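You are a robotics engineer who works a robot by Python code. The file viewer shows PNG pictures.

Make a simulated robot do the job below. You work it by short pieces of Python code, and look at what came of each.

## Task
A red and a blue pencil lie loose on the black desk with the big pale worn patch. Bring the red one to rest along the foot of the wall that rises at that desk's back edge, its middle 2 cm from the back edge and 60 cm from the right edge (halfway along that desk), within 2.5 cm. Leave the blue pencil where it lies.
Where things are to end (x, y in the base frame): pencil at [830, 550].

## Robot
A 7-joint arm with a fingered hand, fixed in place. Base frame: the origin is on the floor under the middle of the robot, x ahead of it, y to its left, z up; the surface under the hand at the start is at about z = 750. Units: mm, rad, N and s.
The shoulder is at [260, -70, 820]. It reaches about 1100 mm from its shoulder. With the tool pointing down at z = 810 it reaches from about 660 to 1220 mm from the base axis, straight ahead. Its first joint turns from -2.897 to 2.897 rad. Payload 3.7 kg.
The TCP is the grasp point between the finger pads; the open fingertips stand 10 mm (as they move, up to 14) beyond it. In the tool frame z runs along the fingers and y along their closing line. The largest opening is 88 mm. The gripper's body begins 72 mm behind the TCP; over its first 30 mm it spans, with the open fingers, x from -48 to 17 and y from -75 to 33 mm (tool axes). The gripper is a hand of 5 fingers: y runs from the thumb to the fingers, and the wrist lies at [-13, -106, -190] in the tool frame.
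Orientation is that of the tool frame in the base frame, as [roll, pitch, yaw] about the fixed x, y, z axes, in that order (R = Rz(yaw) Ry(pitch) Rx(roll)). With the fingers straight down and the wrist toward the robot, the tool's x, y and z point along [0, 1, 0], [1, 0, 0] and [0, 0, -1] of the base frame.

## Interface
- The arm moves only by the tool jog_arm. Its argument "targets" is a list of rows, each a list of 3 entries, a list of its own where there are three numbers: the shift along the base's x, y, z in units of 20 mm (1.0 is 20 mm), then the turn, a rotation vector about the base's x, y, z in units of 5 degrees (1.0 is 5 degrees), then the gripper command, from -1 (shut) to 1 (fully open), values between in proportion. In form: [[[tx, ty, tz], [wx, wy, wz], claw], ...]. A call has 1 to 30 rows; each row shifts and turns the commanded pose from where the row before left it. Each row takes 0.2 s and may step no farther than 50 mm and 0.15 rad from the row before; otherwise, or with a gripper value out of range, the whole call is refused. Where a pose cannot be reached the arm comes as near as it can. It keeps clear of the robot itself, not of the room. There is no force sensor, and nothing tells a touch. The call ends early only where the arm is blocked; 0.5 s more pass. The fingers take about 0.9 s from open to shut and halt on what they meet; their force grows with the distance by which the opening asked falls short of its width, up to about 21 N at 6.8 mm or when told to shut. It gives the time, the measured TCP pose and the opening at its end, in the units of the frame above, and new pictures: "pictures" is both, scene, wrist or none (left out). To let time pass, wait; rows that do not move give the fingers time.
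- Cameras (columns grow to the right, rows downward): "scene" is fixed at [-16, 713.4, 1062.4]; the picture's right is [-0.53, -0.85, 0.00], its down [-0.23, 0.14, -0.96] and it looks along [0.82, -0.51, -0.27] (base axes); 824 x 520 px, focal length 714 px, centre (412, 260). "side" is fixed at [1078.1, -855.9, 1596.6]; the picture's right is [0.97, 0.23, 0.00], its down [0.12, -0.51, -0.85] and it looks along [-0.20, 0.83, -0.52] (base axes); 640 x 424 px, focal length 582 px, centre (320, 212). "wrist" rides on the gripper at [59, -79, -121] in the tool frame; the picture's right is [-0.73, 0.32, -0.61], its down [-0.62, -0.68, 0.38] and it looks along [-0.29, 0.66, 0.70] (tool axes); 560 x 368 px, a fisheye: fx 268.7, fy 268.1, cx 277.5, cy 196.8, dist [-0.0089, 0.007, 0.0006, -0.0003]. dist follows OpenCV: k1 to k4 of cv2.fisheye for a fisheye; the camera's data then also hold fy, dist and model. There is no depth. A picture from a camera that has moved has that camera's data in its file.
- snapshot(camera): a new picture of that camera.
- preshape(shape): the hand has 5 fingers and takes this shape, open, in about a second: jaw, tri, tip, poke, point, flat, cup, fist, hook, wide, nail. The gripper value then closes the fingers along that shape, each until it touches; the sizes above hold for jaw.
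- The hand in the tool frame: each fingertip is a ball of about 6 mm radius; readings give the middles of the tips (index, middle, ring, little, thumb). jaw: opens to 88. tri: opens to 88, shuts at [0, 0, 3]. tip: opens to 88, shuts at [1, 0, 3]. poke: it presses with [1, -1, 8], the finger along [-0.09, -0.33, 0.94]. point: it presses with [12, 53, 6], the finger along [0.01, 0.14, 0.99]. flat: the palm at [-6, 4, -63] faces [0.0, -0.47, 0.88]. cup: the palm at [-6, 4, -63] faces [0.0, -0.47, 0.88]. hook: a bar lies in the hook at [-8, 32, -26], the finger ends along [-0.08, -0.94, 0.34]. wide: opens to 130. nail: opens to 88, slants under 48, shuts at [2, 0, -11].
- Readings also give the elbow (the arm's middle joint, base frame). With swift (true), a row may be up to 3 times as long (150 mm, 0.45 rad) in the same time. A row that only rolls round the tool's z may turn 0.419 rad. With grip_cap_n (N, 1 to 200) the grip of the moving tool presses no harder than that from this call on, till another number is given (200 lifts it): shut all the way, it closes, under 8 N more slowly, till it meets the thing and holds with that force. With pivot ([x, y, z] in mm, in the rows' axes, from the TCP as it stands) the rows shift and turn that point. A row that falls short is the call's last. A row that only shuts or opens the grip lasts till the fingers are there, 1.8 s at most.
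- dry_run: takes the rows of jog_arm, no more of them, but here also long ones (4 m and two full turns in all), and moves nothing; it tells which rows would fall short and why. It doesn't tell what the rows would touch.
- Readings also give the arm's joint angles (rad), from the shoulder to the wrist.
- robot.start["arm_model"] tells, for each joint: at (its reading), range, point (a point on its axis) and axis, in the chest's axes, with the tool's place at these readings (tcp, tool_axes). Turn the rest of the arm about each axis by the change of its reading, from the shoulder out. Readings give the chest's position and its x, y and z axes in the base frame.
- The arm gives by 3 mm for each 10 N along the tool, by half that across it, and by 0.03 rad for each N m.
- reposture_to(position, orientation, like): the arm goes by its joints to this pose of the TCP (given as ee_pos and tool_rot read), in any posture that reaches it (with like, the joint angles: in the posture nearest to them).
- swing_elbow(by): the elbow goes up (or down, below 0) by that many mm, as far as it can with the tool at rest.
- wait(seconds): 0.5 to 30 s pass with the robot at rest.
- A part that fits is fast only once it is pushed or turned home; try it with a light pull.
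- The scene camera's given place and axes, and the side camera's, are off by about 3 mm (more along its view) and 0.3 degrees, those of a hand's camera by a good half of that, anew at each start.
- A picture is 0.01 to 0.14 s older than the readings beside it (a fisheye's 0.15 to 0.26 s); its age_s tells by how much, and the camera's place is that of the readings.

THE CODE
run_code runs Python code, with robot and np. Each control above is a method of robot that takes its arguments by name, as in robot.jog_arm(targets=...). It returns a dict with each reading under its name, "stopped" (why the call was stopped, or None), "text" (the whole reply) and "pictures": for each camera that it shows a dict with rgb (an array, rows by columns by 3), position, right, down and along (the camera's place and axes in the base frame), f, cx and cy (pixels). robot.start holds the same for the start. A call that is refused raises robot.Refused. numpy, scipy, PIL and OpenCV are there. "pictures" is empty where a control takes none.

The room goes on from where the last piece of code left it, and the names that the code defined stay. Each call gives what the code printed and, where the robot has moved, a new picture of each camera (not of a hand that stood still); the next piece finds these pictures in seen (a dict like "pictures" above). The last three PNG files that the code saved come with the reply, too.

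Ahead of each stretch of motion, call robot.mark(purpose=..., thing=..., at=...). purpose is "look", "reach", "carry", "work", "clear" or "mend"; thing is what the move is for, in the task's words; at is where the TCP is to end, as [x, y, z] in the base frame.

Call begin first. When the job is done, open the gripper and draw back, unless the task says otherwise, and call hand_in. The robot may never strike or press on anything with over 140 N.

Request:
begin()

```text
The code runs in /workdir/runs/start0.
t: 0.0
ee_pos: [648.2, 70.7, 953.8]
tool_rot: [3.14, 0.0, 1.571]
opening: 88.1
shape: jaw
fingertips: [[4.7, 49.4, 2.3], [-9.2, 50.2, 1.8], [-23.7, 50.1, -0.5], [-36.1, 47.7, -16.1], [0.1, -49.4, 1.9]]
joint angles: [0.017, -0.291, 0.353, 2.274, -0.215, 0.539, 0.503]
elbow: [164.8, -53.4, 1280.6]
chest position: [260.8, 0.9, 819.3]
chest axes: [[1.0, 0.0004, -0.0008], [-0.0004, 1.0, 0.0001], [0.0008, -0.0001, 1.0]]
at 0 s; pictures: scene, wrist, side
```

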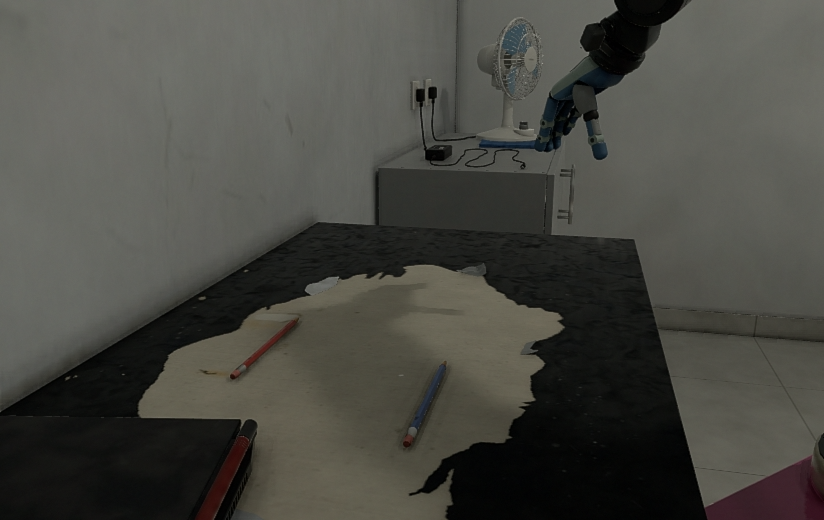

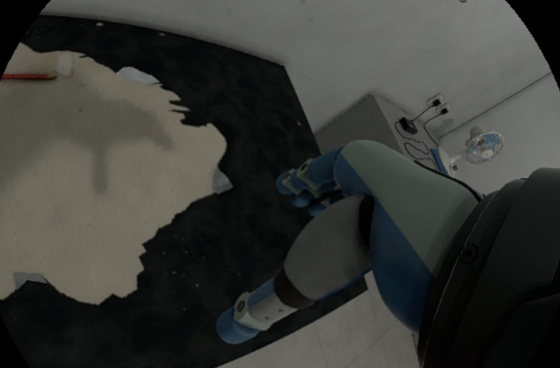

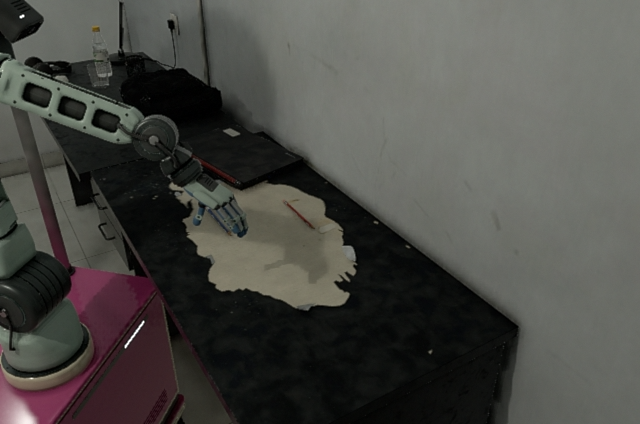

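```python
import pprint, cv2
from PIL import Image
s=robot.start
print(s.keys())
for k,v in s.items():
    if k not in('pictures','text'): print(k, v)
for k,p in s['pictures'].items():
    print(k,{a:b for a,b in p.items() if a!='rgb'})
def up(rgb,box,sc,name,gain=1.0):
    x0,y0,x1,y1=box
    c=np.clip(rgb[y0:y1,x0:x1].astype(float)*gain,0,255).astype(np.uint8)
    c=cv2.resize(c,None,fx=sc,fy=sc,interpolation=cv2.INTER_CUBIC)
    Image.fromarray(c).save(name)
up(s['pictures']['scene']['rgb'],(180,280,480,480),4,'a.png',1.8)
up(s['pictures']['side']['rgb'],(160,110,400,320),5,'b.png',1.8)
up(s['pictures']['side']['rgb'],(0,0,640,424),2,'c.png',2.2)
```

```text
dict_keys(['stopped', 'text', 't', 'ee_pos', 'tool_rot', 'opening', 'shape', 'fingertips', 'joint angles', 'elbow', 'chest position', 'chest axes', 'pictures', 'arm_model'])
stopped None
t 0.0
ee_pos [648.2, 70.7, 953.8]
tool_rot [3.14, 0.0, 1.571]
opening 88.1
shape jaw
fingertips [[4.7, 49.4, 2.3], [-9.2, 50.2, 1.8], [-23.7, 50.1, -0.5], [-36.1, 47.7, -16.1], [0.1, -49.4, 1.9]]
joint angles [0.017, -0.291, 0.353, 2.274, -0.215, 0.539, 0.503]
elbow [164.8, -53.4, 1280.6]
chest position [260.8, 0.9, 819.3]
chest axes [[1.0, 0.0004, -0.0008], [-0.0004, 1.0, 0.0001], [0.0008, -0.0001, 1.0]]
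arm_model {'at': [0.0178, -0.29164, 0.35325, 2.27469, -0.21502, 0.53983, 0.50335], 'range': [[-2.86234, 2.86234], [-1.46608, 2.05949], [-2.56563, 2.56563], [0.03491, 2.56563], [-2.86234, 2.86234], [-2.00713, 2.00713], [-3.00197, 3.00197]], 'point': [[-0.5, -69.9, -159.4], [-0.6, -69.9, 0.6], [-41.0, -69.2, 134.5], [-97.2, -53.6, 458.5], [34.0, -11.7, 441.6], [280.4, 58.1, 325.3], [322.6, 58.1, 269.4]], 'axis': [[0.0008, -0.0001, -1.0], [0.0177, 0.9998, -0.0001], [-0.2883, 0.0052, 0.9575], [-0.3146, 0.944, -0.0999], [0.876, 0.2482, -0.4135], [-0.3853, 0.8758, -0.2907], [0.6024, 0.0001, -0.7982]], 'slides': [False, False, False, False, False, False, False], 'tcp': [386.4, 70.7, 135.6], 'tool_axes': [[-0.0004, 1.0, -0.0001], [1.0, 0.0004, 0.0008], [0.0008, -0.0001, -1.0]]}
scene {'position': array([ -16. ,  713.4, 1062.4]), 'right': array([-0.5265, -0.8502,  0.    ]), 'down': array([-0.2298,  0.1423, -0.9628]), 'along': array([ 0.8185, -0.5069, -0.2703]), 'f': 714.3, 'cx': 412.0, 'cy': 260.0, 'age_s': 0.032}
wrist {'position': array([ 568.9,  129.3, 1075.7]), 'right': array([ 0.3234, -0.7263,  0.6065]), 'down': array([-0.6813, -0.6235, -0.3835]), 'along': array([ 0.6568, -0.2891, -0.6965]), 'f': 268.7, 'cx': 277.5, 'cy': 196.8, 'fy': 268.1, 'dist': array([-0.0089,  0.007 ,  0.0006, -0.0003]), 'model': 'fisheye', 'age_s': 0.205}
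side {'position': array([1078.1, -855.9, 1596.6]), 'right': array([0.9724, 0.2334, 0.    ]), 'down': array([ 0.1218, -0.5073, -0.8531]), 'along': array([-0.1992,  0.8296, -0.5217]), 'f': 582.5, 'cx': 320.0, 'cy': 212.0, 'age_s': 0.025}
at 0 s; pictures: a.png, b.png, c.png
```

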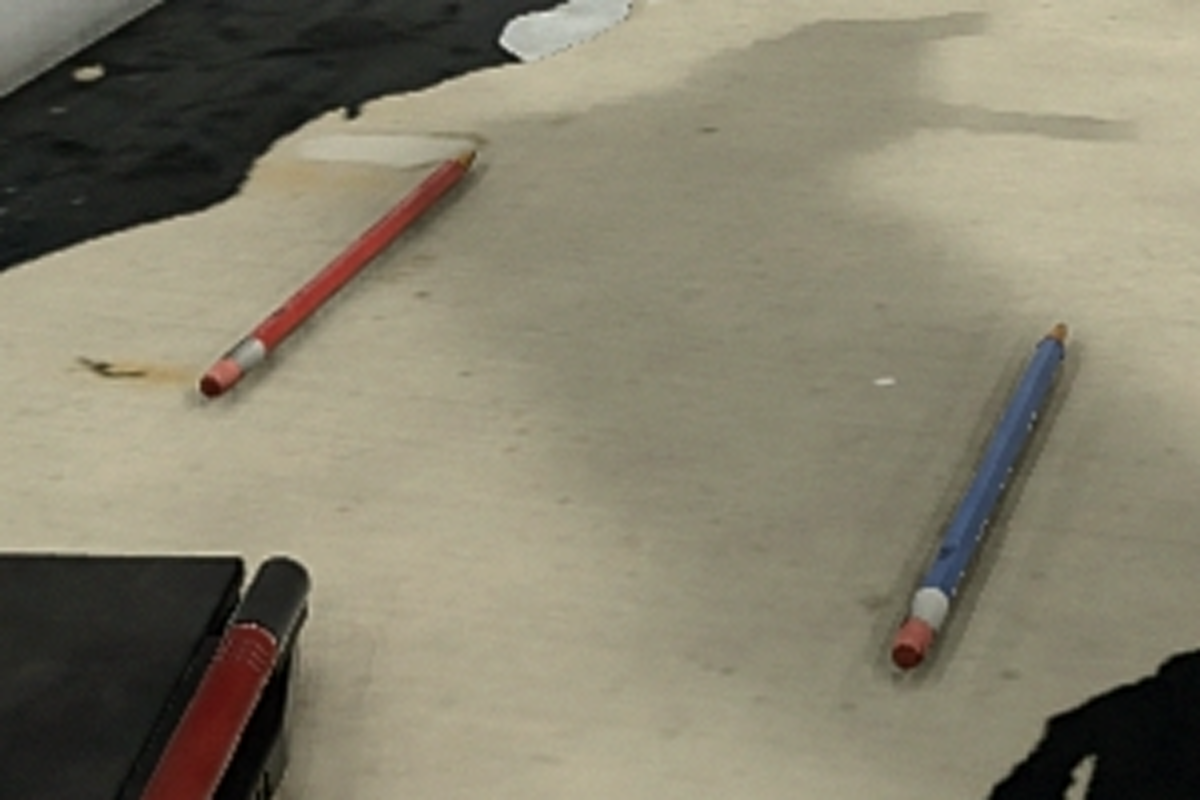

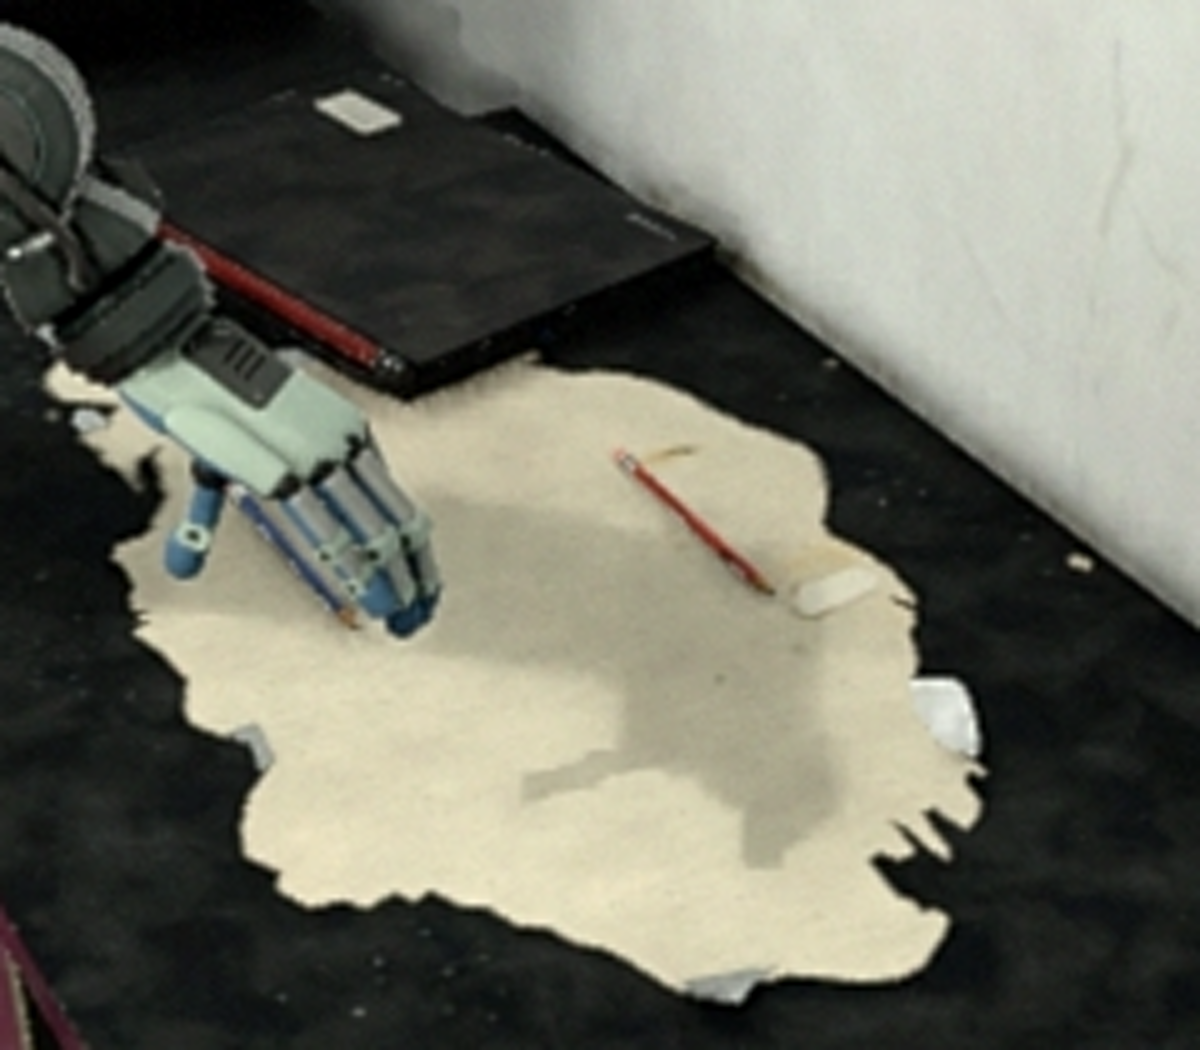

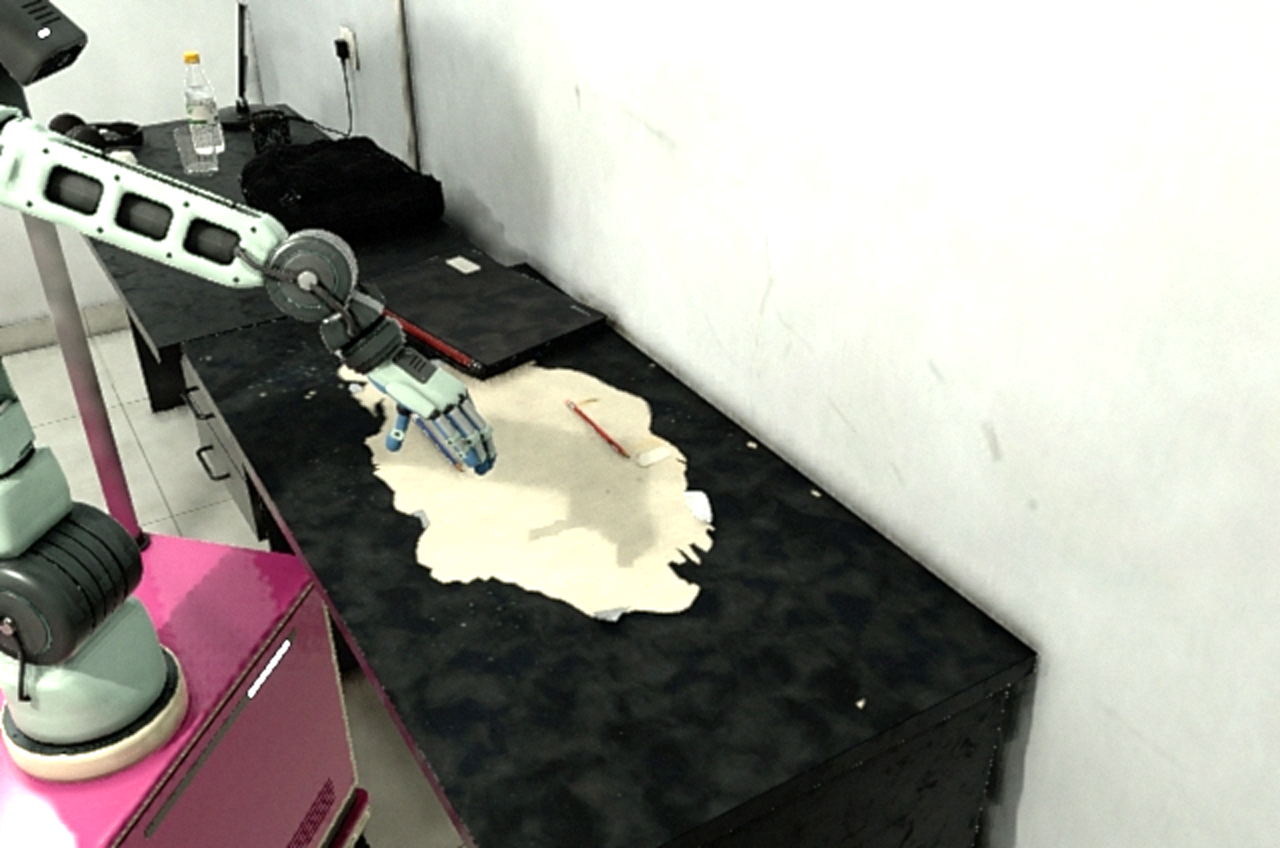

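```python
P=s['pictures']
def ray(p,u,v):
    if p.get('model')=='fisheye':
        K=np.array([[p['f'],0,p['cx']],[0,p['fy'],p['cy']],[0,0,1]])
        xd=(u-p['cx'])/p['f']; yd=(v-p['cy'])/p['fy']; rd=np.hypot(xd,yd)
        th=rd;k=p['dist']
        for _ in range(20):
            th=rd/(1+k[0]*th**2+k[1]*th**4+k[2]*th**6+k[3]*th**8)
        d=np.array([np.sin(th)*xd/max(rd,1e-9),np.sin(th)*yd/max(rd,1e-9),np.cos(th)])
    else:
        d=np.array([(u-p['cx'])/p['f'],(v-p['cy'])/p['f'],1])
    w=d[0]*p['right']+d[1]*p['down']+d[2]*p['along']
    return np.array(p['position'],float),w/np.linalg.norm(w)
def onz(p,u,v,z):
    o,d=ray(p,u,v); return o+d*(z-o[2])/d[2]
def proj(p,X):
    q=np.array(X,float)-p['position']; x,y,z=q@p['right'],q@p['down'],q@p['along']
    if p.get('model')=='fisheye':
        r=np.hypot(x,y); th=np.arctan2(r,z);k=p['dist']
        td=th*(1+k[0]*th**2+k[1]*th**4+k[2]*th**6+k[3]*th**8)
        return np.array([p['cx']+p['f']*td*x/r,p['cy']+p['fy']*td*y/r])
    return np.array([p['cx']+p['f']*x/z,p['cy']+p['f']*y/z])
def tri(*obs):
    A=np.zeros((3,3));b=np.zeros(3);rs=[]
    for p,u,v in obs:
        o,d=ray(p,u,v);M=np.eye(3)-np.outer(d,d);A+=M;b+=M@o;rs.append((o,M))
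    X=np.linalg.solve(A,b)
    return X.round(1),[round(float(np.linalg.norm(M@(X-o))),1) for o,M in rs]
sc,sd,wr=P['scene'],P['side'],P['wrist']
def A(x,y):return (180+(x+.5)/4-.5,280+(y+.5)/4-.5)
def B(x,y):return (160+(x+.5)/5-.5,110+(y+.5)/5-.5)
print('eraser',tri((sc,*A(211,386)),(sd,*B(618,454))))
print('tip',tri((sc,*A(474,151)),(sd,*B(775,595))))
print('blue tip',tri((sc,*A(1063,324)),(sd,*B(358,628))))
print('corner',tri((sc,317,222),(sd,518,326)))
print('spot',tri((sc,*A(88,73)),(sd,*B(1080,562))))
print('spot2',tri((sc,*A(709,129)),(sd,*B(720,679))))
for z in (750,):
  for n,uv in dict(e1=(317,222),e2=(0,411),e3=(160,316),fr=(634,239),fr2=(706,515)).items(): print(n,onz(sc,*uv,z).round(1))
  for n,uv in dict(e1=(518,326),e2=(304,160),e3=(400,235),lc=(91,172),lap1=(242,190),lap2=(303,163)).items(): print(n,onz(sd,*uv,z).round(1))
print(proj(sc,[830,550,750]),proj(sd,[830,550,750]))
up(wr['rgb'],(0,0,280,184),4,'a.png',1.8)
up(sc['rgb'],(0,200,420,520),3,'b.png',2.5)
```

```text
eraser (array([639.8, 519.3, 755.6]), [0.4, 0.4])
tip (array([762.9, 396.1, 755.9]), [0.2, 0.2])
blue tip (array([559.6, 315.4, 755.6]), [0.0, 0.0])
corner (array([1269.2,  140.5,  749.5]), [0.3, 0.3])
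spot (array([913.8, 472.6, 751.6]), [0.0, 0.0])
spot2 (array([753. , 319.9, 751.7]), [0.2, 0.2])
e1 [1268.4  141.   750. ]
e2 [691.8 722.3 750. ]
e3 [875.  536.5 750. ]
fr [ 838.1 -287.5  750. ]
fr2 [248.4 303.3 750. ]
e1 [1268.9  139.4  750. ]
e2 [628.2 794.3 750. ]
e3 [985.4 427.  750. ]
lc [-2.000e-01  5.566e+02  7.500e+02]
lap1 [500.4 558.1 750. ]
lap2 [630.6 772.6 750. ]
[157.34700189 329.05715559] [350.53545016 204.55028406]
at 0 s; pictures: a.png, b.png
```

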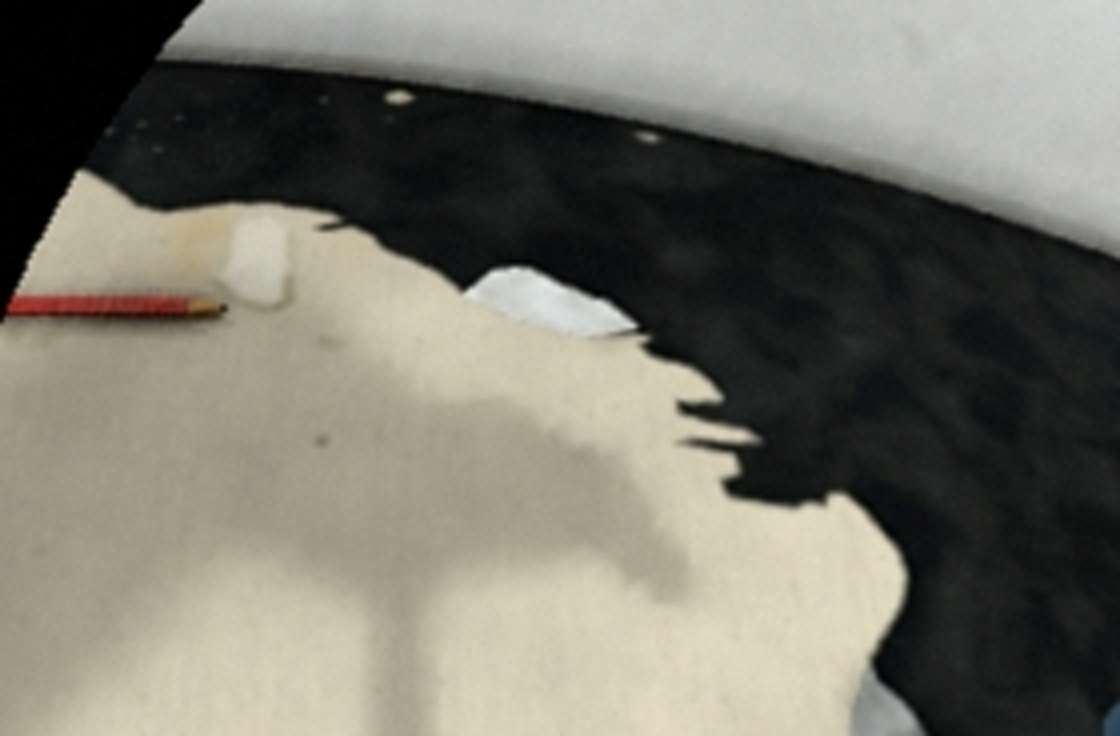

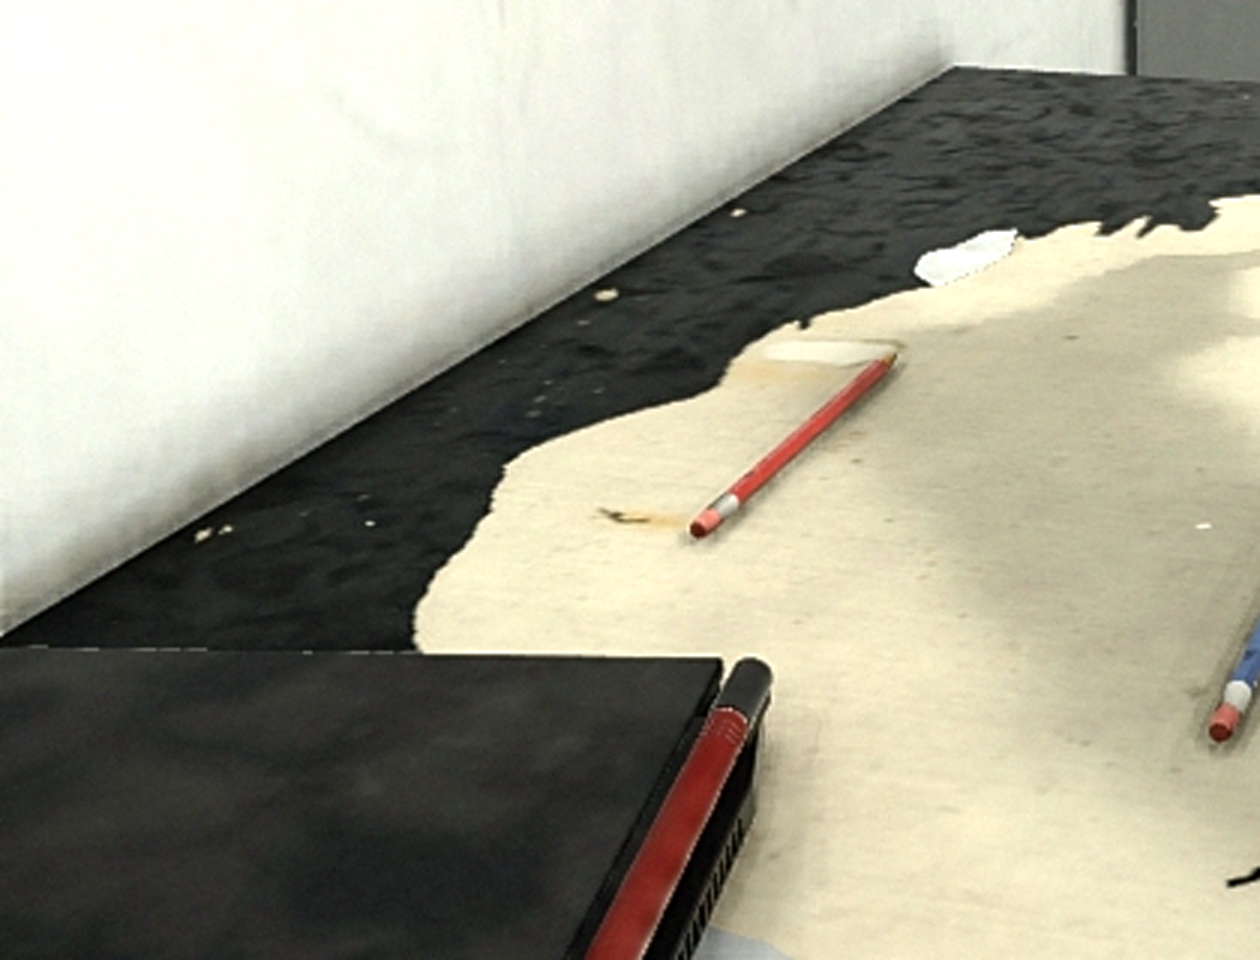

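```python
from scipy.spatial.transform import Rotation as Rot
def Rm(rpy): return Rot.from_euler('xyz',rpy).as_matrix()
cmdp=np.array(s['ee_pos'],float); cmdR=Rm([np.pi,0,np.pi/2])
def g_of(o): return -1+2*o/88.
def rows_from(poses,p0,R0):
    rows=[];p,R=p0.copy(),R0.copy()
    for (q,Q,g) in poses:
        w=Rot.from_matrix(Q@R.T).as_rotvec()
        rows.append([((np.array(q)-p)/20).tolist(),(np.degrees(w)/5).tolist(),float(g)])
        p,R=np.array(q,float),Q
    return rows
def slerp(R0,R1,t): return Rot.from_rotvec(Rot.from_matrix(R1@R0.T).as_rotvec()*t).as_matrix()@R0
def ease(t): return 0.5*t+0.5*(0.5-0.5*np.cos(np.pi*t))
def go(poses,**kw):
    global cmdp,cmdR,last
    rows=rows_from(poses,cmdp,cmdR)
    r=robot.jog_arm(targets=rows,**kw); last=r
    cmdp=np.array(poses[-1][0],float);cmdR=poses[-1][1]
    print('stopped',r['stopped'],'t',r['t'],'cmd',cmdp.round(1),'ee',r['ee_pos'],r['tool_rot'],'open',r['opening'])
    print(' tips',r['fingertips'],'\n joints',r['joint angles'],'elbow',r['elbow'])
    return r
# back edge fit from both fixed cameras
def edge_pts(p,us,vfun,z=750.5):
    g=p['rgb'].astype(float).mean(2);out=[]
    for u in us:
        v0=int(round(vfun(u)));col=g[v0-5:v0+6,u]
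        d=-np.diff(col);i=np.argmax(d)
        lo=max(i-1,0);hi=min(i+2,len(d));w=np.clip(d[lo:hi],0,None)
        v=v0-5+0.5+(w*np.arange(lo,hi)).sum()/w.sum()
        out.append(onz(p,u,v,z)[:2])
    return np.array(out)
E1=edge_pts(sc,range(10,310,6),lambda u:411+(222-411)*u/317)
E2=edge_pts(sd,range(315,510,5),lambda u:160+(326-160)*(u-304)/214)
for E in (E1,E2):
    m=E.mean(0);d=np.linalg.svd(E-m)[2][0];nn=np.array([d[1],-d[0]]);nn*=np.sign(nn[0])
    print('normal',nn,np.degrees(np.arctan2(nn[1],nn[0])),'dist of target',(m-np.array([830,550]))@nn,'rms',((E-m)@nn).std())
print('wrist tip',onz(wr,(226+.5)/4-.5,(309+.5)/4-.5,754.5), 'spot',onz(wr,(399+.5)/4-.5,(97+.5)/4-.5,750.5),'spot2',onz(wr,(321+.5)/4-.5,(440+.5)/4-.5,750.5))
n=np.array([1,1,0])/2**.5; a=np.array([-1,1,0])/2**.5
Rg=np.column_stack([a,n,[0,0,-1]])
Rt=Rot.from_rotvec(a*np.radians(-22)).as_matrix()@Rg
print(Rt.round(3))
print(robot.dry_run(targets=rows_from([([702,457,800],Rg,0),([702,457,750],Rg,0),([702,457,790],Rg,0),([830,550,755],Rt,0)],cmdp,cmdR))['text'])
```

```text
normal [0.70933354 0.70487298] 44.81928353954957 dist of target 22.065979354143938 rms 0.1893444531677943
normal [0.70723162 0.70698192] 44.98988330873089 dist of target 20.11513981457119 rms 0.2848984801339363
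wrist tip [763.68085521 400.11514561 754.5       ] spot [915.91076741 477.35002046 750.5       ] spot2 [754.57943108 323.9999818  750.5       ]
[[-0.707  0.656  0.265]
 [ 0.707  0.656  0.265]
 [ 0.     0.375 -0.927]]
every row is in reach
fingertips at the last pose, as now bent (base frame): [[858.0, 586.0, 772.0], [869.0, 577.0, 772.0], [878.0, 566.0, 775.0], [882.0, 552.0, 789.0], [796.0, 517.0, 736.0]]
at 0 s; pictures: scene, wrist, side
```

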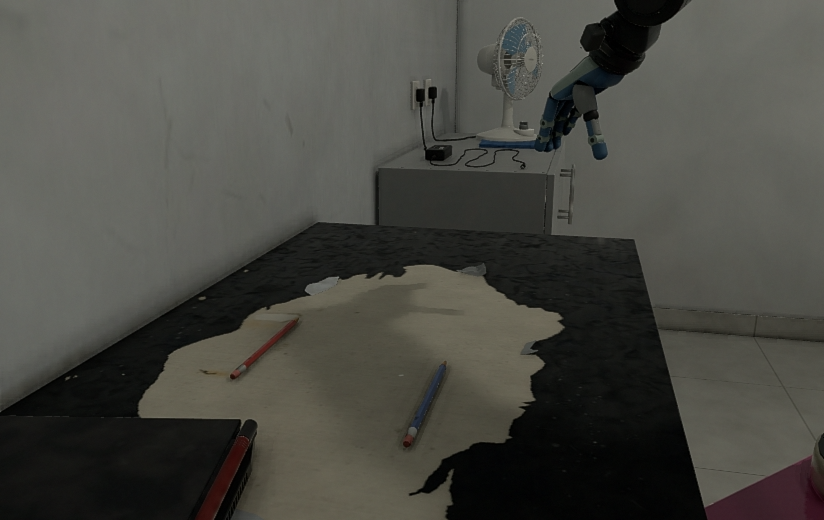

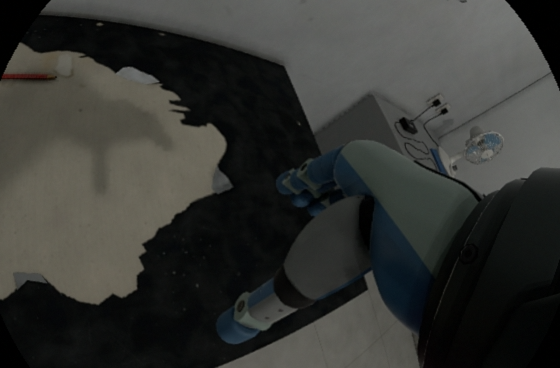

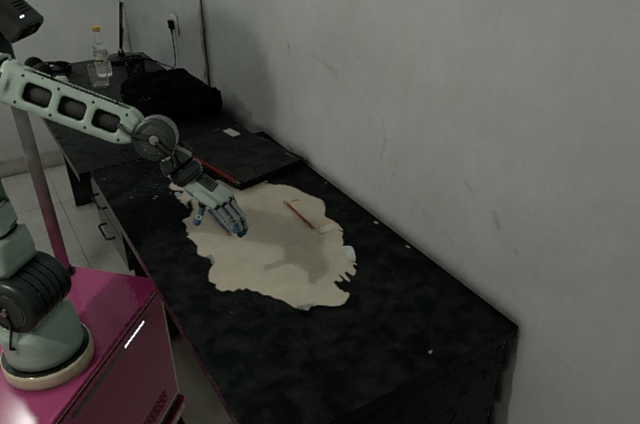

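```python
hov=np.array([701.5,458.5,785])
robot.mark(purpose="reach",thing="red pencil",at=hov.tolist())
r=robot.preshape(shape='nail'); print(r['opening'],r['fingertips'],r['ee_pos'])
N=14;p0=cmdp.copy();R0=cmdR.copy();poses=[]
c1=p0+np.array([25,170,-20]);c2=hov+np.array([-5,-35,90])
for i in range(1,N+1):
    t=ease(i/N)
    q=(1-t)**3*p0+3*(1-t)**2*t*c1+3*(1-t)*t*t*c2+t**3*hov
    poses.append((q,slerp(R0,Rg,min(1,t*1.15)),g_of(88+(19-88)*min(1,i/10))))
print(max(np.linalg.norm(x[0])*20 for x in rows_from(poses,cmdp,cmdR)))
r=go(poses)
```

```text
88.0 [[1.4, 49.3, 1.1], [-6.7, -3.4, -34.7], [-20.8, -6.6, -42.6], [-31.0, -8.1, -47.0], [0.1, -49.4, 1.9]] [648.1, 70.8, 954.0]
44.15982691228958
stopped None t 4.8 cmd [701.5 458.5 785. ] ee [699.9, 455.9, 786.3] [3.14, 0.005, 2.355] open 18.7
 tips [[1.6, 14.8, -9.9], [-6.5, -2.4, -39.8], [-21.2, -5.9, -46.2], [-30.7, -7.6, -50.5], [2.7, -16.3, -11.2]] 
 joints [-0.412, 0.524, 0.606, 1.843, -1.103, 0.375, 1.026] elbow [489.7, 59.3, 1207.8]
at 5 s; pictures: scene, wrist, side
```

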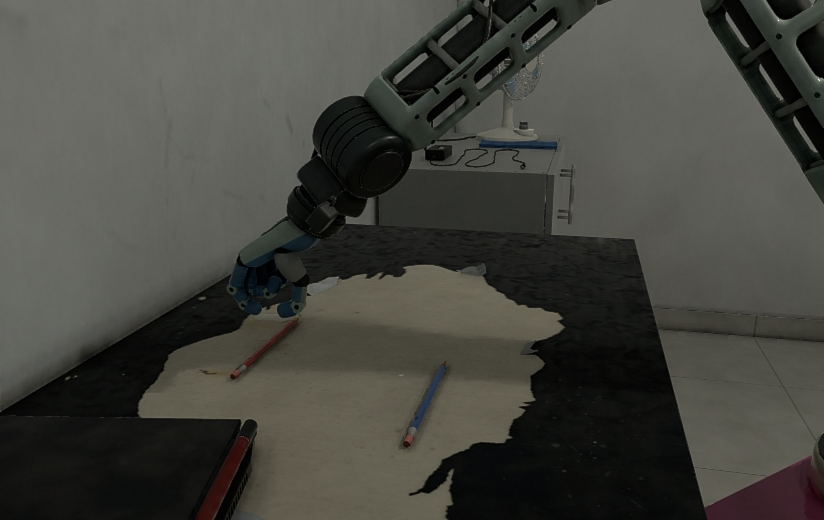

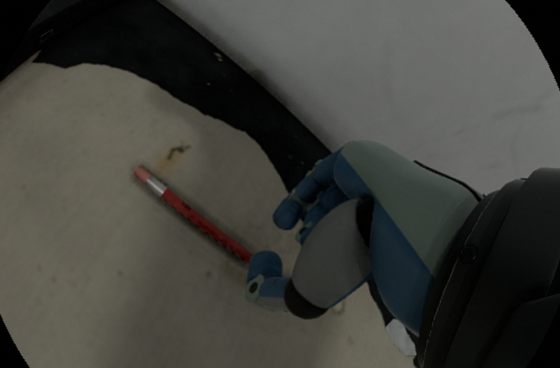

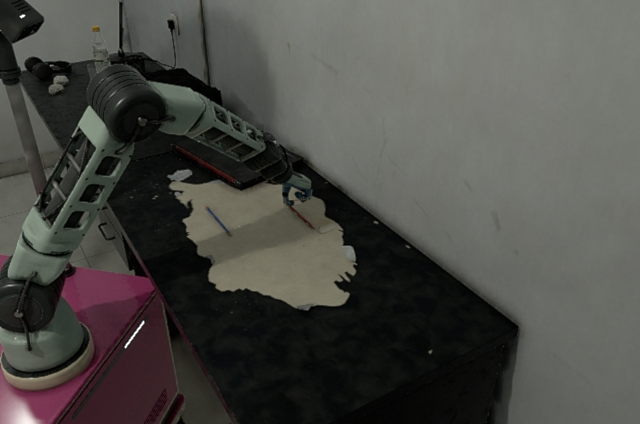

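```python
def tipsW(r):
    R=Rm(r['tool_rot']);return np.array(r['ee_pos'])+np.array(r['fingertips'])@R.T
def overlay(p,box,scl,name,pts,gain=2.0):
    x0,y0,x1,y1=box
    c=np.clip(p['rgb'][y0:y1,x0:x1].astype(float)*gain,0,255).astype(np.uint8)
    c=cv2.resize(c,None,fx=scl,fy=scl,interpolation=cv2.INTER_CUBIC)
    for X,col in pts:
        u,v=proj(p,X);cv2.circle(c,(int((u-x0+.5)*scl),int((v-y0+.5)*scl)),3,col,-1)
    Image.fromarray(c).save(name)
rr=robot.snapshot(camera='wrist');print(rr.keys(), rr.get('ee_pos'))
W=rr['pictures']['wrist'] if 'pictures' in rr else rr
T=tipsW(last);print(T.round(1))
pts=[(t,(255,255,0)) for t in T]+[(np.array([639.8,519.3,755.6])*(1-k)+np.array([762.9,396.1,755.9])*k,(0,255,0)) for k in np.linspace(0,1,9)]
overlay(W,(110,130,390,340),4,'a.png',pts)
overlay(seen['scene'],(200,220,350,390),7,'b.png',pts,2.5)
overlay(seen['side'],(260,155,340,245),10,'c.png',pts)
def redline(p,box,z):
    x0,y0,x1,y1=box;c=p['rgb'][y0:y1,x0:x1].astype(float)
    m=(c[...,0]>1.6*c[...,1])&(c[...,0]>35)
    v,u=np.nonzero(m);Q=np.array([onz(p,uu+x0,vv+y0,z) for uu,vv in zip(u,v)])
    return Q
for z in (753.7,755.7):
  for nm,p,box in (('wr',W,(125,160,260,270)),('sc',sc,(220,310,310,385)),('sd',sd,(275,195,320,235))):
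    Q=redline(p,box,z);f=np.polyfit(Q@a,Q@n,1)
    print(z,nm,len(Q),'a range',(Q@a).min().round(1),(Q@a).max().round(1),'n at mid',np.polyval(f,hov@a).round(1),'ang',np.degrees(f[0]).round(1))
print('tips n',T@n,'a',T@a, 'hov',hov@n,hov@a)
```

```text
dict_keys(['stopped', 'text', 'taken', 'pictures']) None
[[709.2 467.5 796.2]
 [702.6 449.7 826.1]
 [710.5 436.8 832.6]
 [716.  428.9 836.9]
 [686.4 446.3 797.5]]
753.7 wr 1224 a range -180.2 -83.3 n at mid 825.4 ang -0.8
753.7 sc 374 a range -252.4 -88.2 n at mid 821.7 ang 0.0
753.7 sd 46 a range -235.1 -106.2 n at mid 820.3 ang 0.4
755.7 wr 1224 a range -179.4 -83.7 n at mid 824.3 ang -0.8
755.7 sc 374 a range -247.4 -84.3 n at mid 819.6 ang 0.0
755.7 sd 46 a range -237.7 -109.1 n at mid 818.7 ang 0.4
tips n [832.06019154 814.8031085  811.27540188 809.55723499 800.95950412] a [-170.90211779 -178.83204657 -193.49568752 -202.97203685 -169.75872896] hov 820.243866176395 -171.82694782833104
at 5 s; pictures: a.png, b.png, c.png
```

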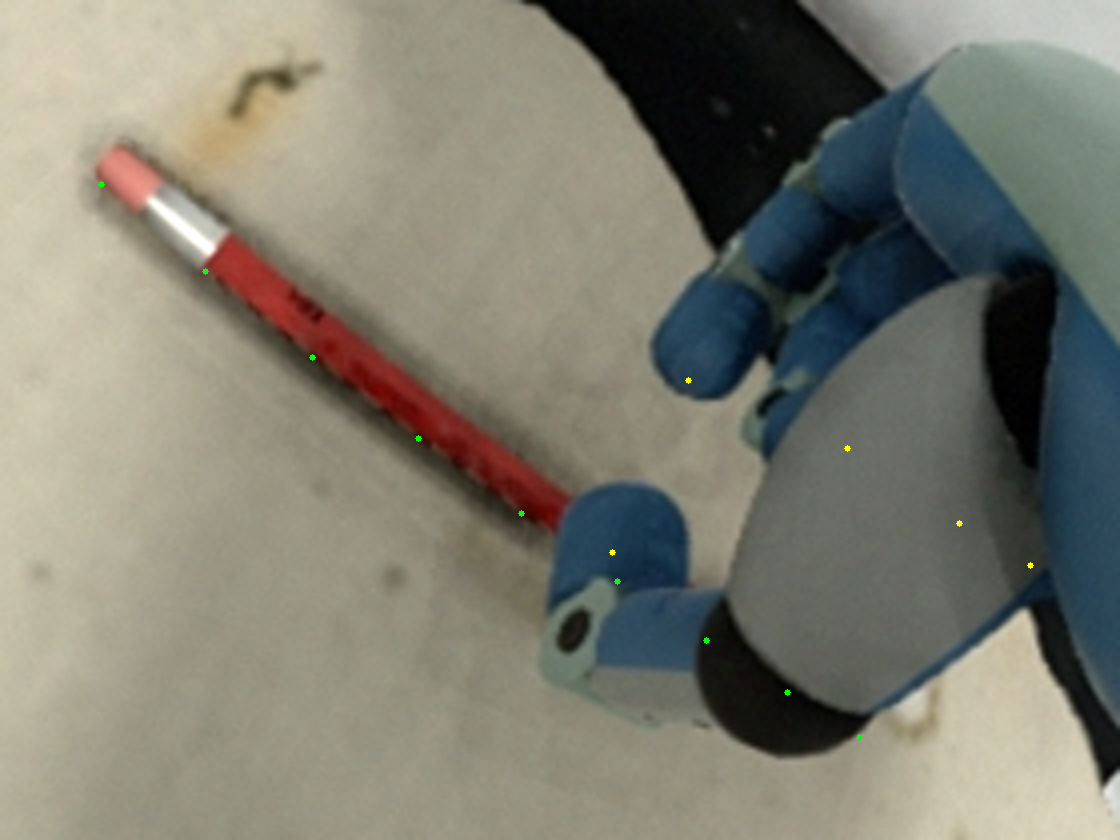

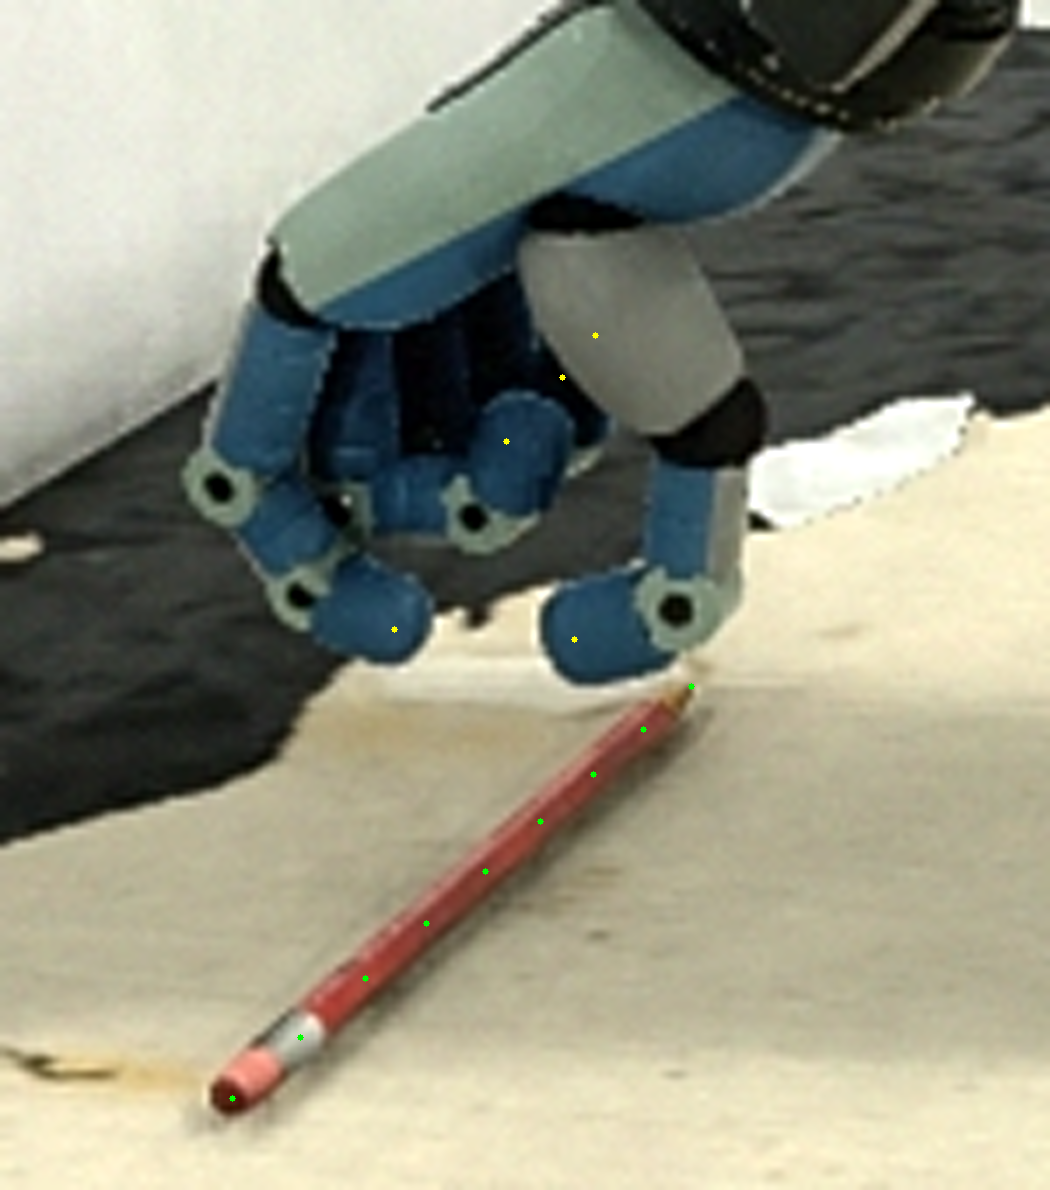

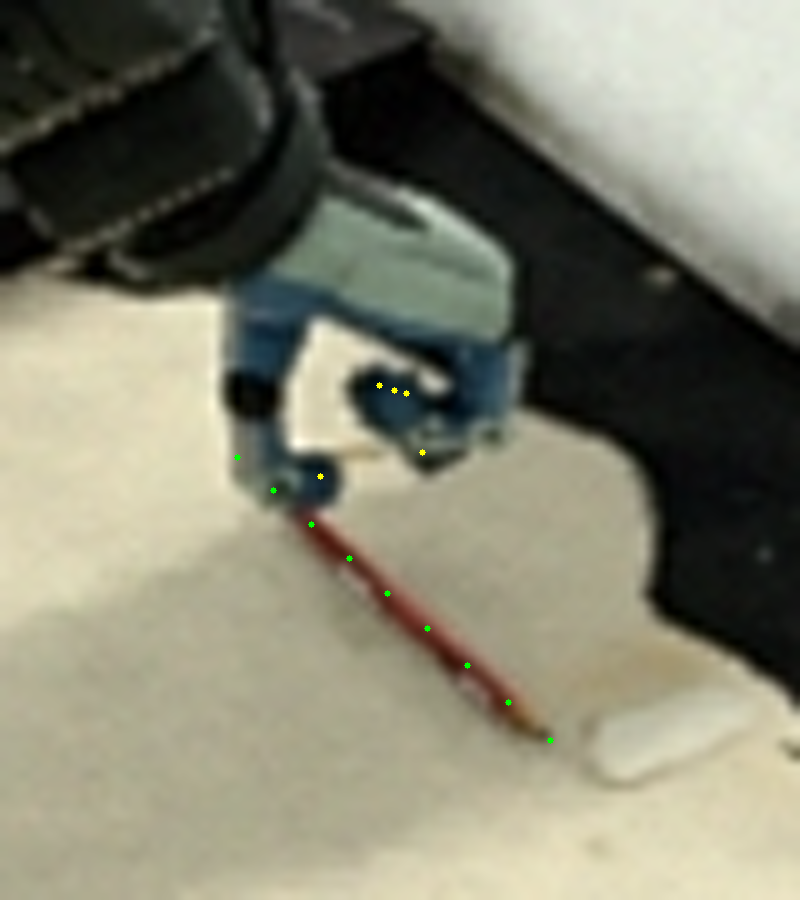

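```python
R=Rm(last['tool_rot'])
print(W['position'],seen['wrist']['position'],np.array(last['ee_pos'])+R@np.array([59,-79,-121]))
print(np.array(s['ee_pos'])+Rm(s['tool_rot'])@np.array([59,-79,-121]),wr['position'])
print(robot.dry_run(targets=[[[0,0,0],[0,0,0],g_of(19)]])['text'])
print(last['text'])
```

```text
[603.5 443.3 908.6] [603.5 443.3 908.6] [601.73976137 442.16574053 906.87751727]
[ 568.99537411  129.68386936 1074.67402696] [ 568.9  129.3 1075.7]
every row is in reach
fingertips at the last pose, as now bent (base frame): [[710.0, 470.0, 796.0], [703.0, 451.0, 826.0], [711.0, 439.0, 832.0], [717.0, 432.0, 837.0], [688.0, 448.0, 797.0]]
t: 4.8
ee_pos: [699.9, 455.9, 786.3]
tool_rot: [3.14, 0.005, 2.355]
opening: 18.7
shape: nail
fingertips: [[1.6, 14.8, -9.9], [-6.5, -2.4, -39.8], [-21.2, -5.9, -46.2], [-30.7, -7.6, -50.5], [2.7, -16.3, -11.2]]
joint angles: [-0.412, 0.524, 0.606, 1.843, -1.103, 0.375, 1.026]
elbow: [489.7, 59.3, 1207.8]
joints allow a turn about the tool's z of: [3.316, -3.491]
chest position: [261.1, 1.2, 819.2]
chest axes: [[1.0, 0.0, -0.0011], [0.0, 1.0, -0.0004], [0.0011, 0.0004, 1.0]]
at 5 s; pictures: scene, wrist, side
```

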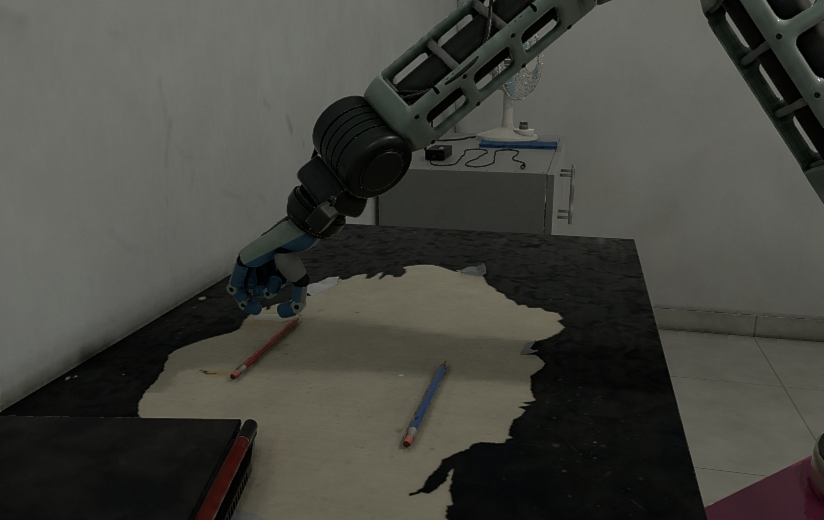

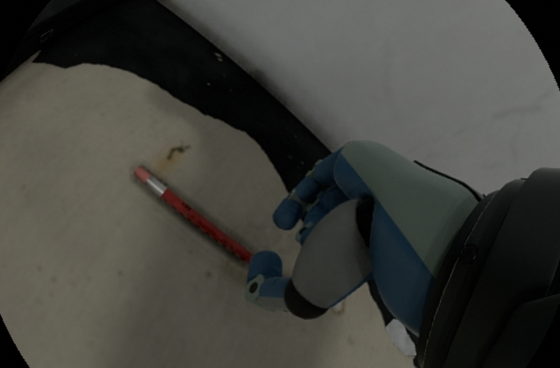

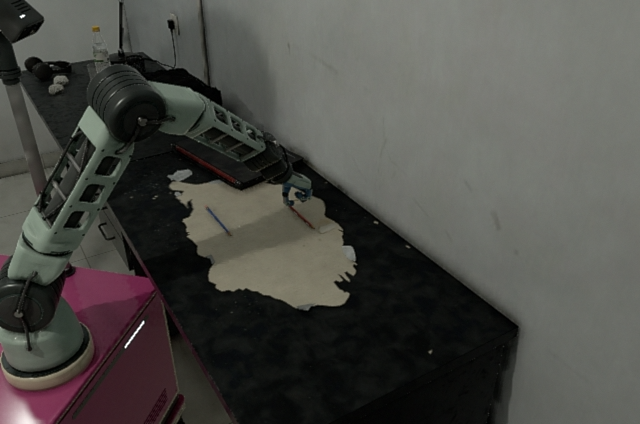

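```python
gp=hov+2.7*n; gp[2]=745.0
robot.mark(purpose="reach",thing="red pencil",at=gp.round(1).tolist())
poses=[]
for z,k in ((776,.5),(765,1),(756,1),(750,1),(747,1),(745,1)):
    q=hov+(gp-hov)*k;q[2]=z;poses.append((q,Rg,g_of(19)))
r=go(poses,pictures='both')
T=tipsW(r);print(T.round(1),T@n)
pts=[(t,(255,255,0)) for t in T[[0,4]]]
overlay(r['pictures']['wrist'],(160,130,380,340),4,'a.png',pts)
overlay(r['pictures']['scene'],(210,280,330,390),9,'b.png',pts,2.5)
```

```text
stopped None t 6.3 cmd [703.4 460.4 745. ] ee [701.7, 460.3, 746.5] [3.141, 0.005, 2.355] open 18.7
 tips [[1.6, 14.8, -9.9], [-6.5, -2.4, -39.8], [-21.2, -5.9, -46.2], [-30.7, -7.6, -50.5], [2.7, -16.3, -11.2]] 
 joints [-0.508, 0.559, 0.48, 1.862, -1.234, 0.3, 1.178] elbow [493.8, 80.1, 1197.1]
[[711.  471.9 756.4]
 [704.4 454.1 786.3]
 [712.3 441.3 792.8]
 [717.8 433.4 797.1]
 [688.2 450.7 757.7]] [836.45416965 819.22696788 815.70565744 813.99178871 805.35474843]
at 6 s; pictures: scene, wrist, side, a.png, b.png
```

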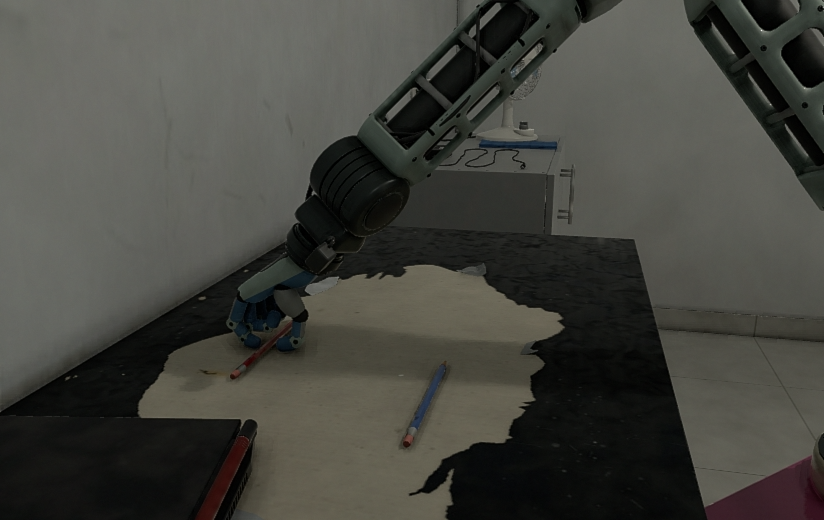

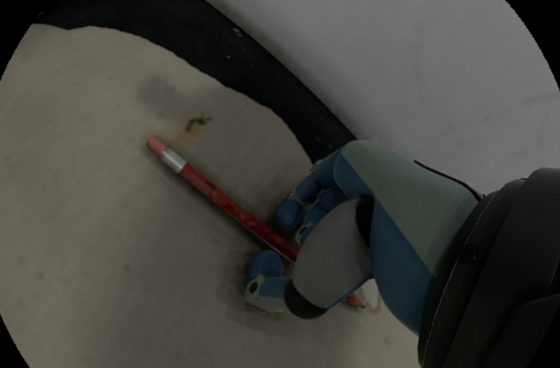

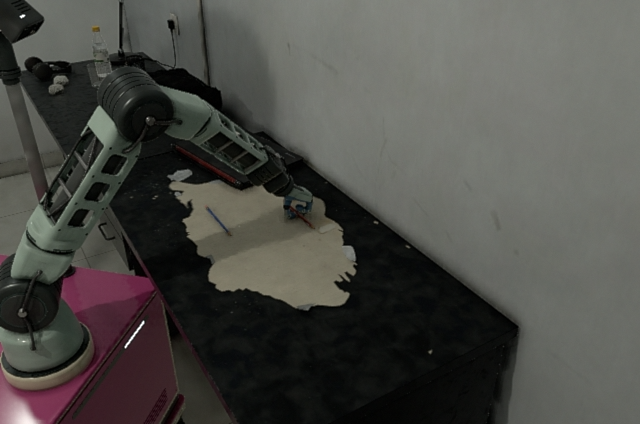

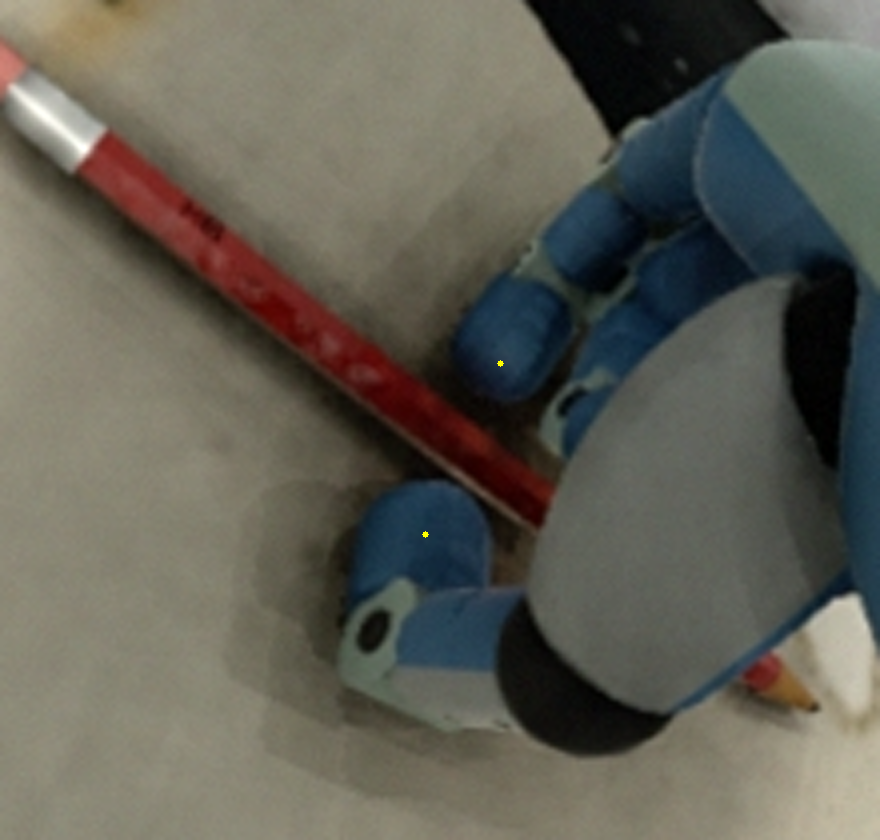

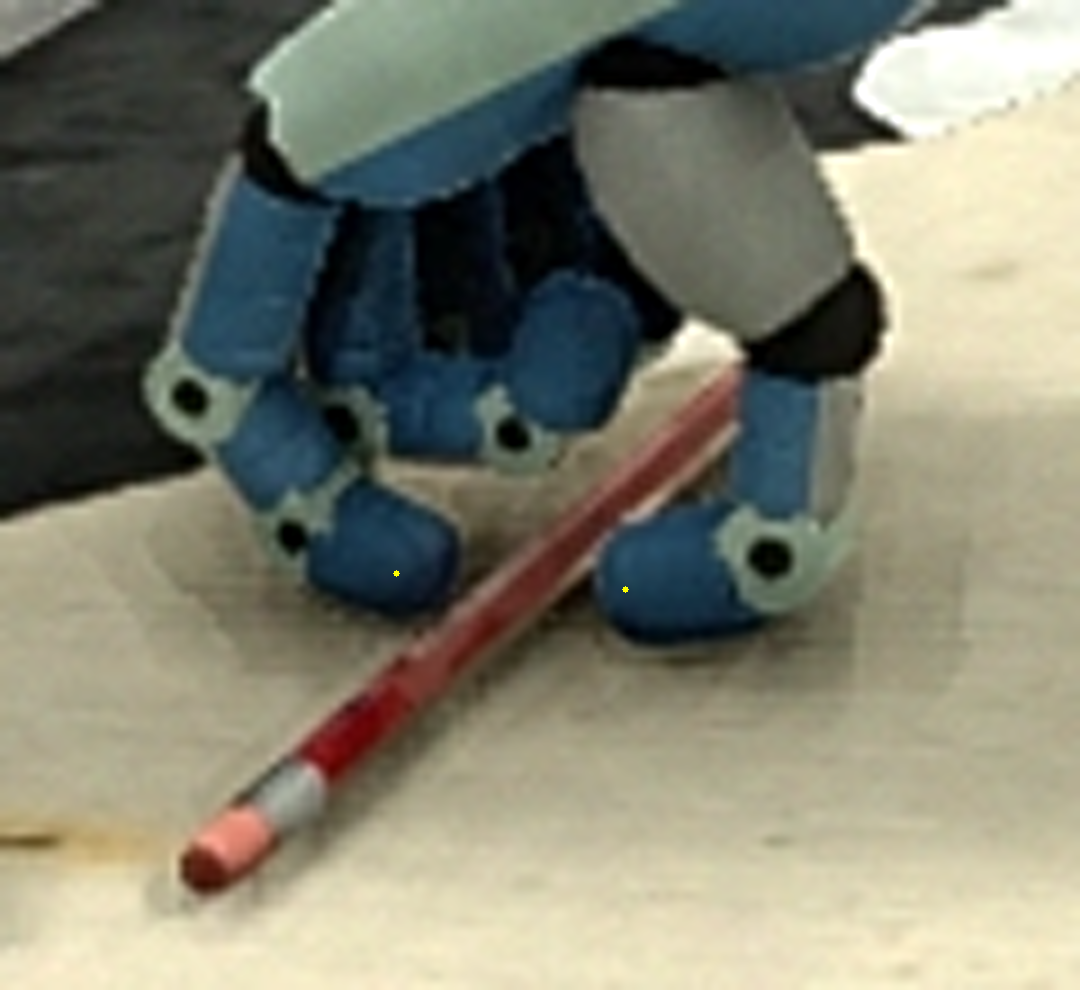

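```python
gp=cmdp.copy();gp[2]=742.5
robot.mark(purpose="reach",thing="red pencil",at=gp.round(1).tolist())
r=go([(gp,Rg,g_of(19))],pictures='both')
T=tipsW(r);print(T.round(1),T@n, r['pictures']['wrist']['position'])
pts=[(t,(255,255,0)) for t in T[[0,4]]]
overlay(r['pictures']['scene'],(210,280,330,390),9,'b.png',pts,2.5)
```

```text
stopped None t 7.0 cmd [703.4 460.4 742.5] ee [701.9, 461.5, 746.0] [3.14, 0.005, 2.355] open 19.0
 tips [[2.0, 15.3, -10.7], [-6.5, -2.4, -39.8], [-21.2, -5.9, -46.2], [-30.7, -7.6, -50.5], [1.2, -16.5, -12.1]] 
 joints [-0.511, 0.56, 0.475, 1.862, -1.241, 0.298, 1.185] elbow [495.8, 82.9, 1194.7]
[[711.3 473.7 756.7]
 [704.6 455.3 785.8]
 [712.5 442.4 792.3]
 [718.  434.5 796.6]
 [689.3 450.7 758.1]] [837.93341054 820.17712004 816.64941341 814.93124653 806.13029632] [604.6 447.2 866. ]
at 7 s; pictures: scene, wrist, side, b.png
```

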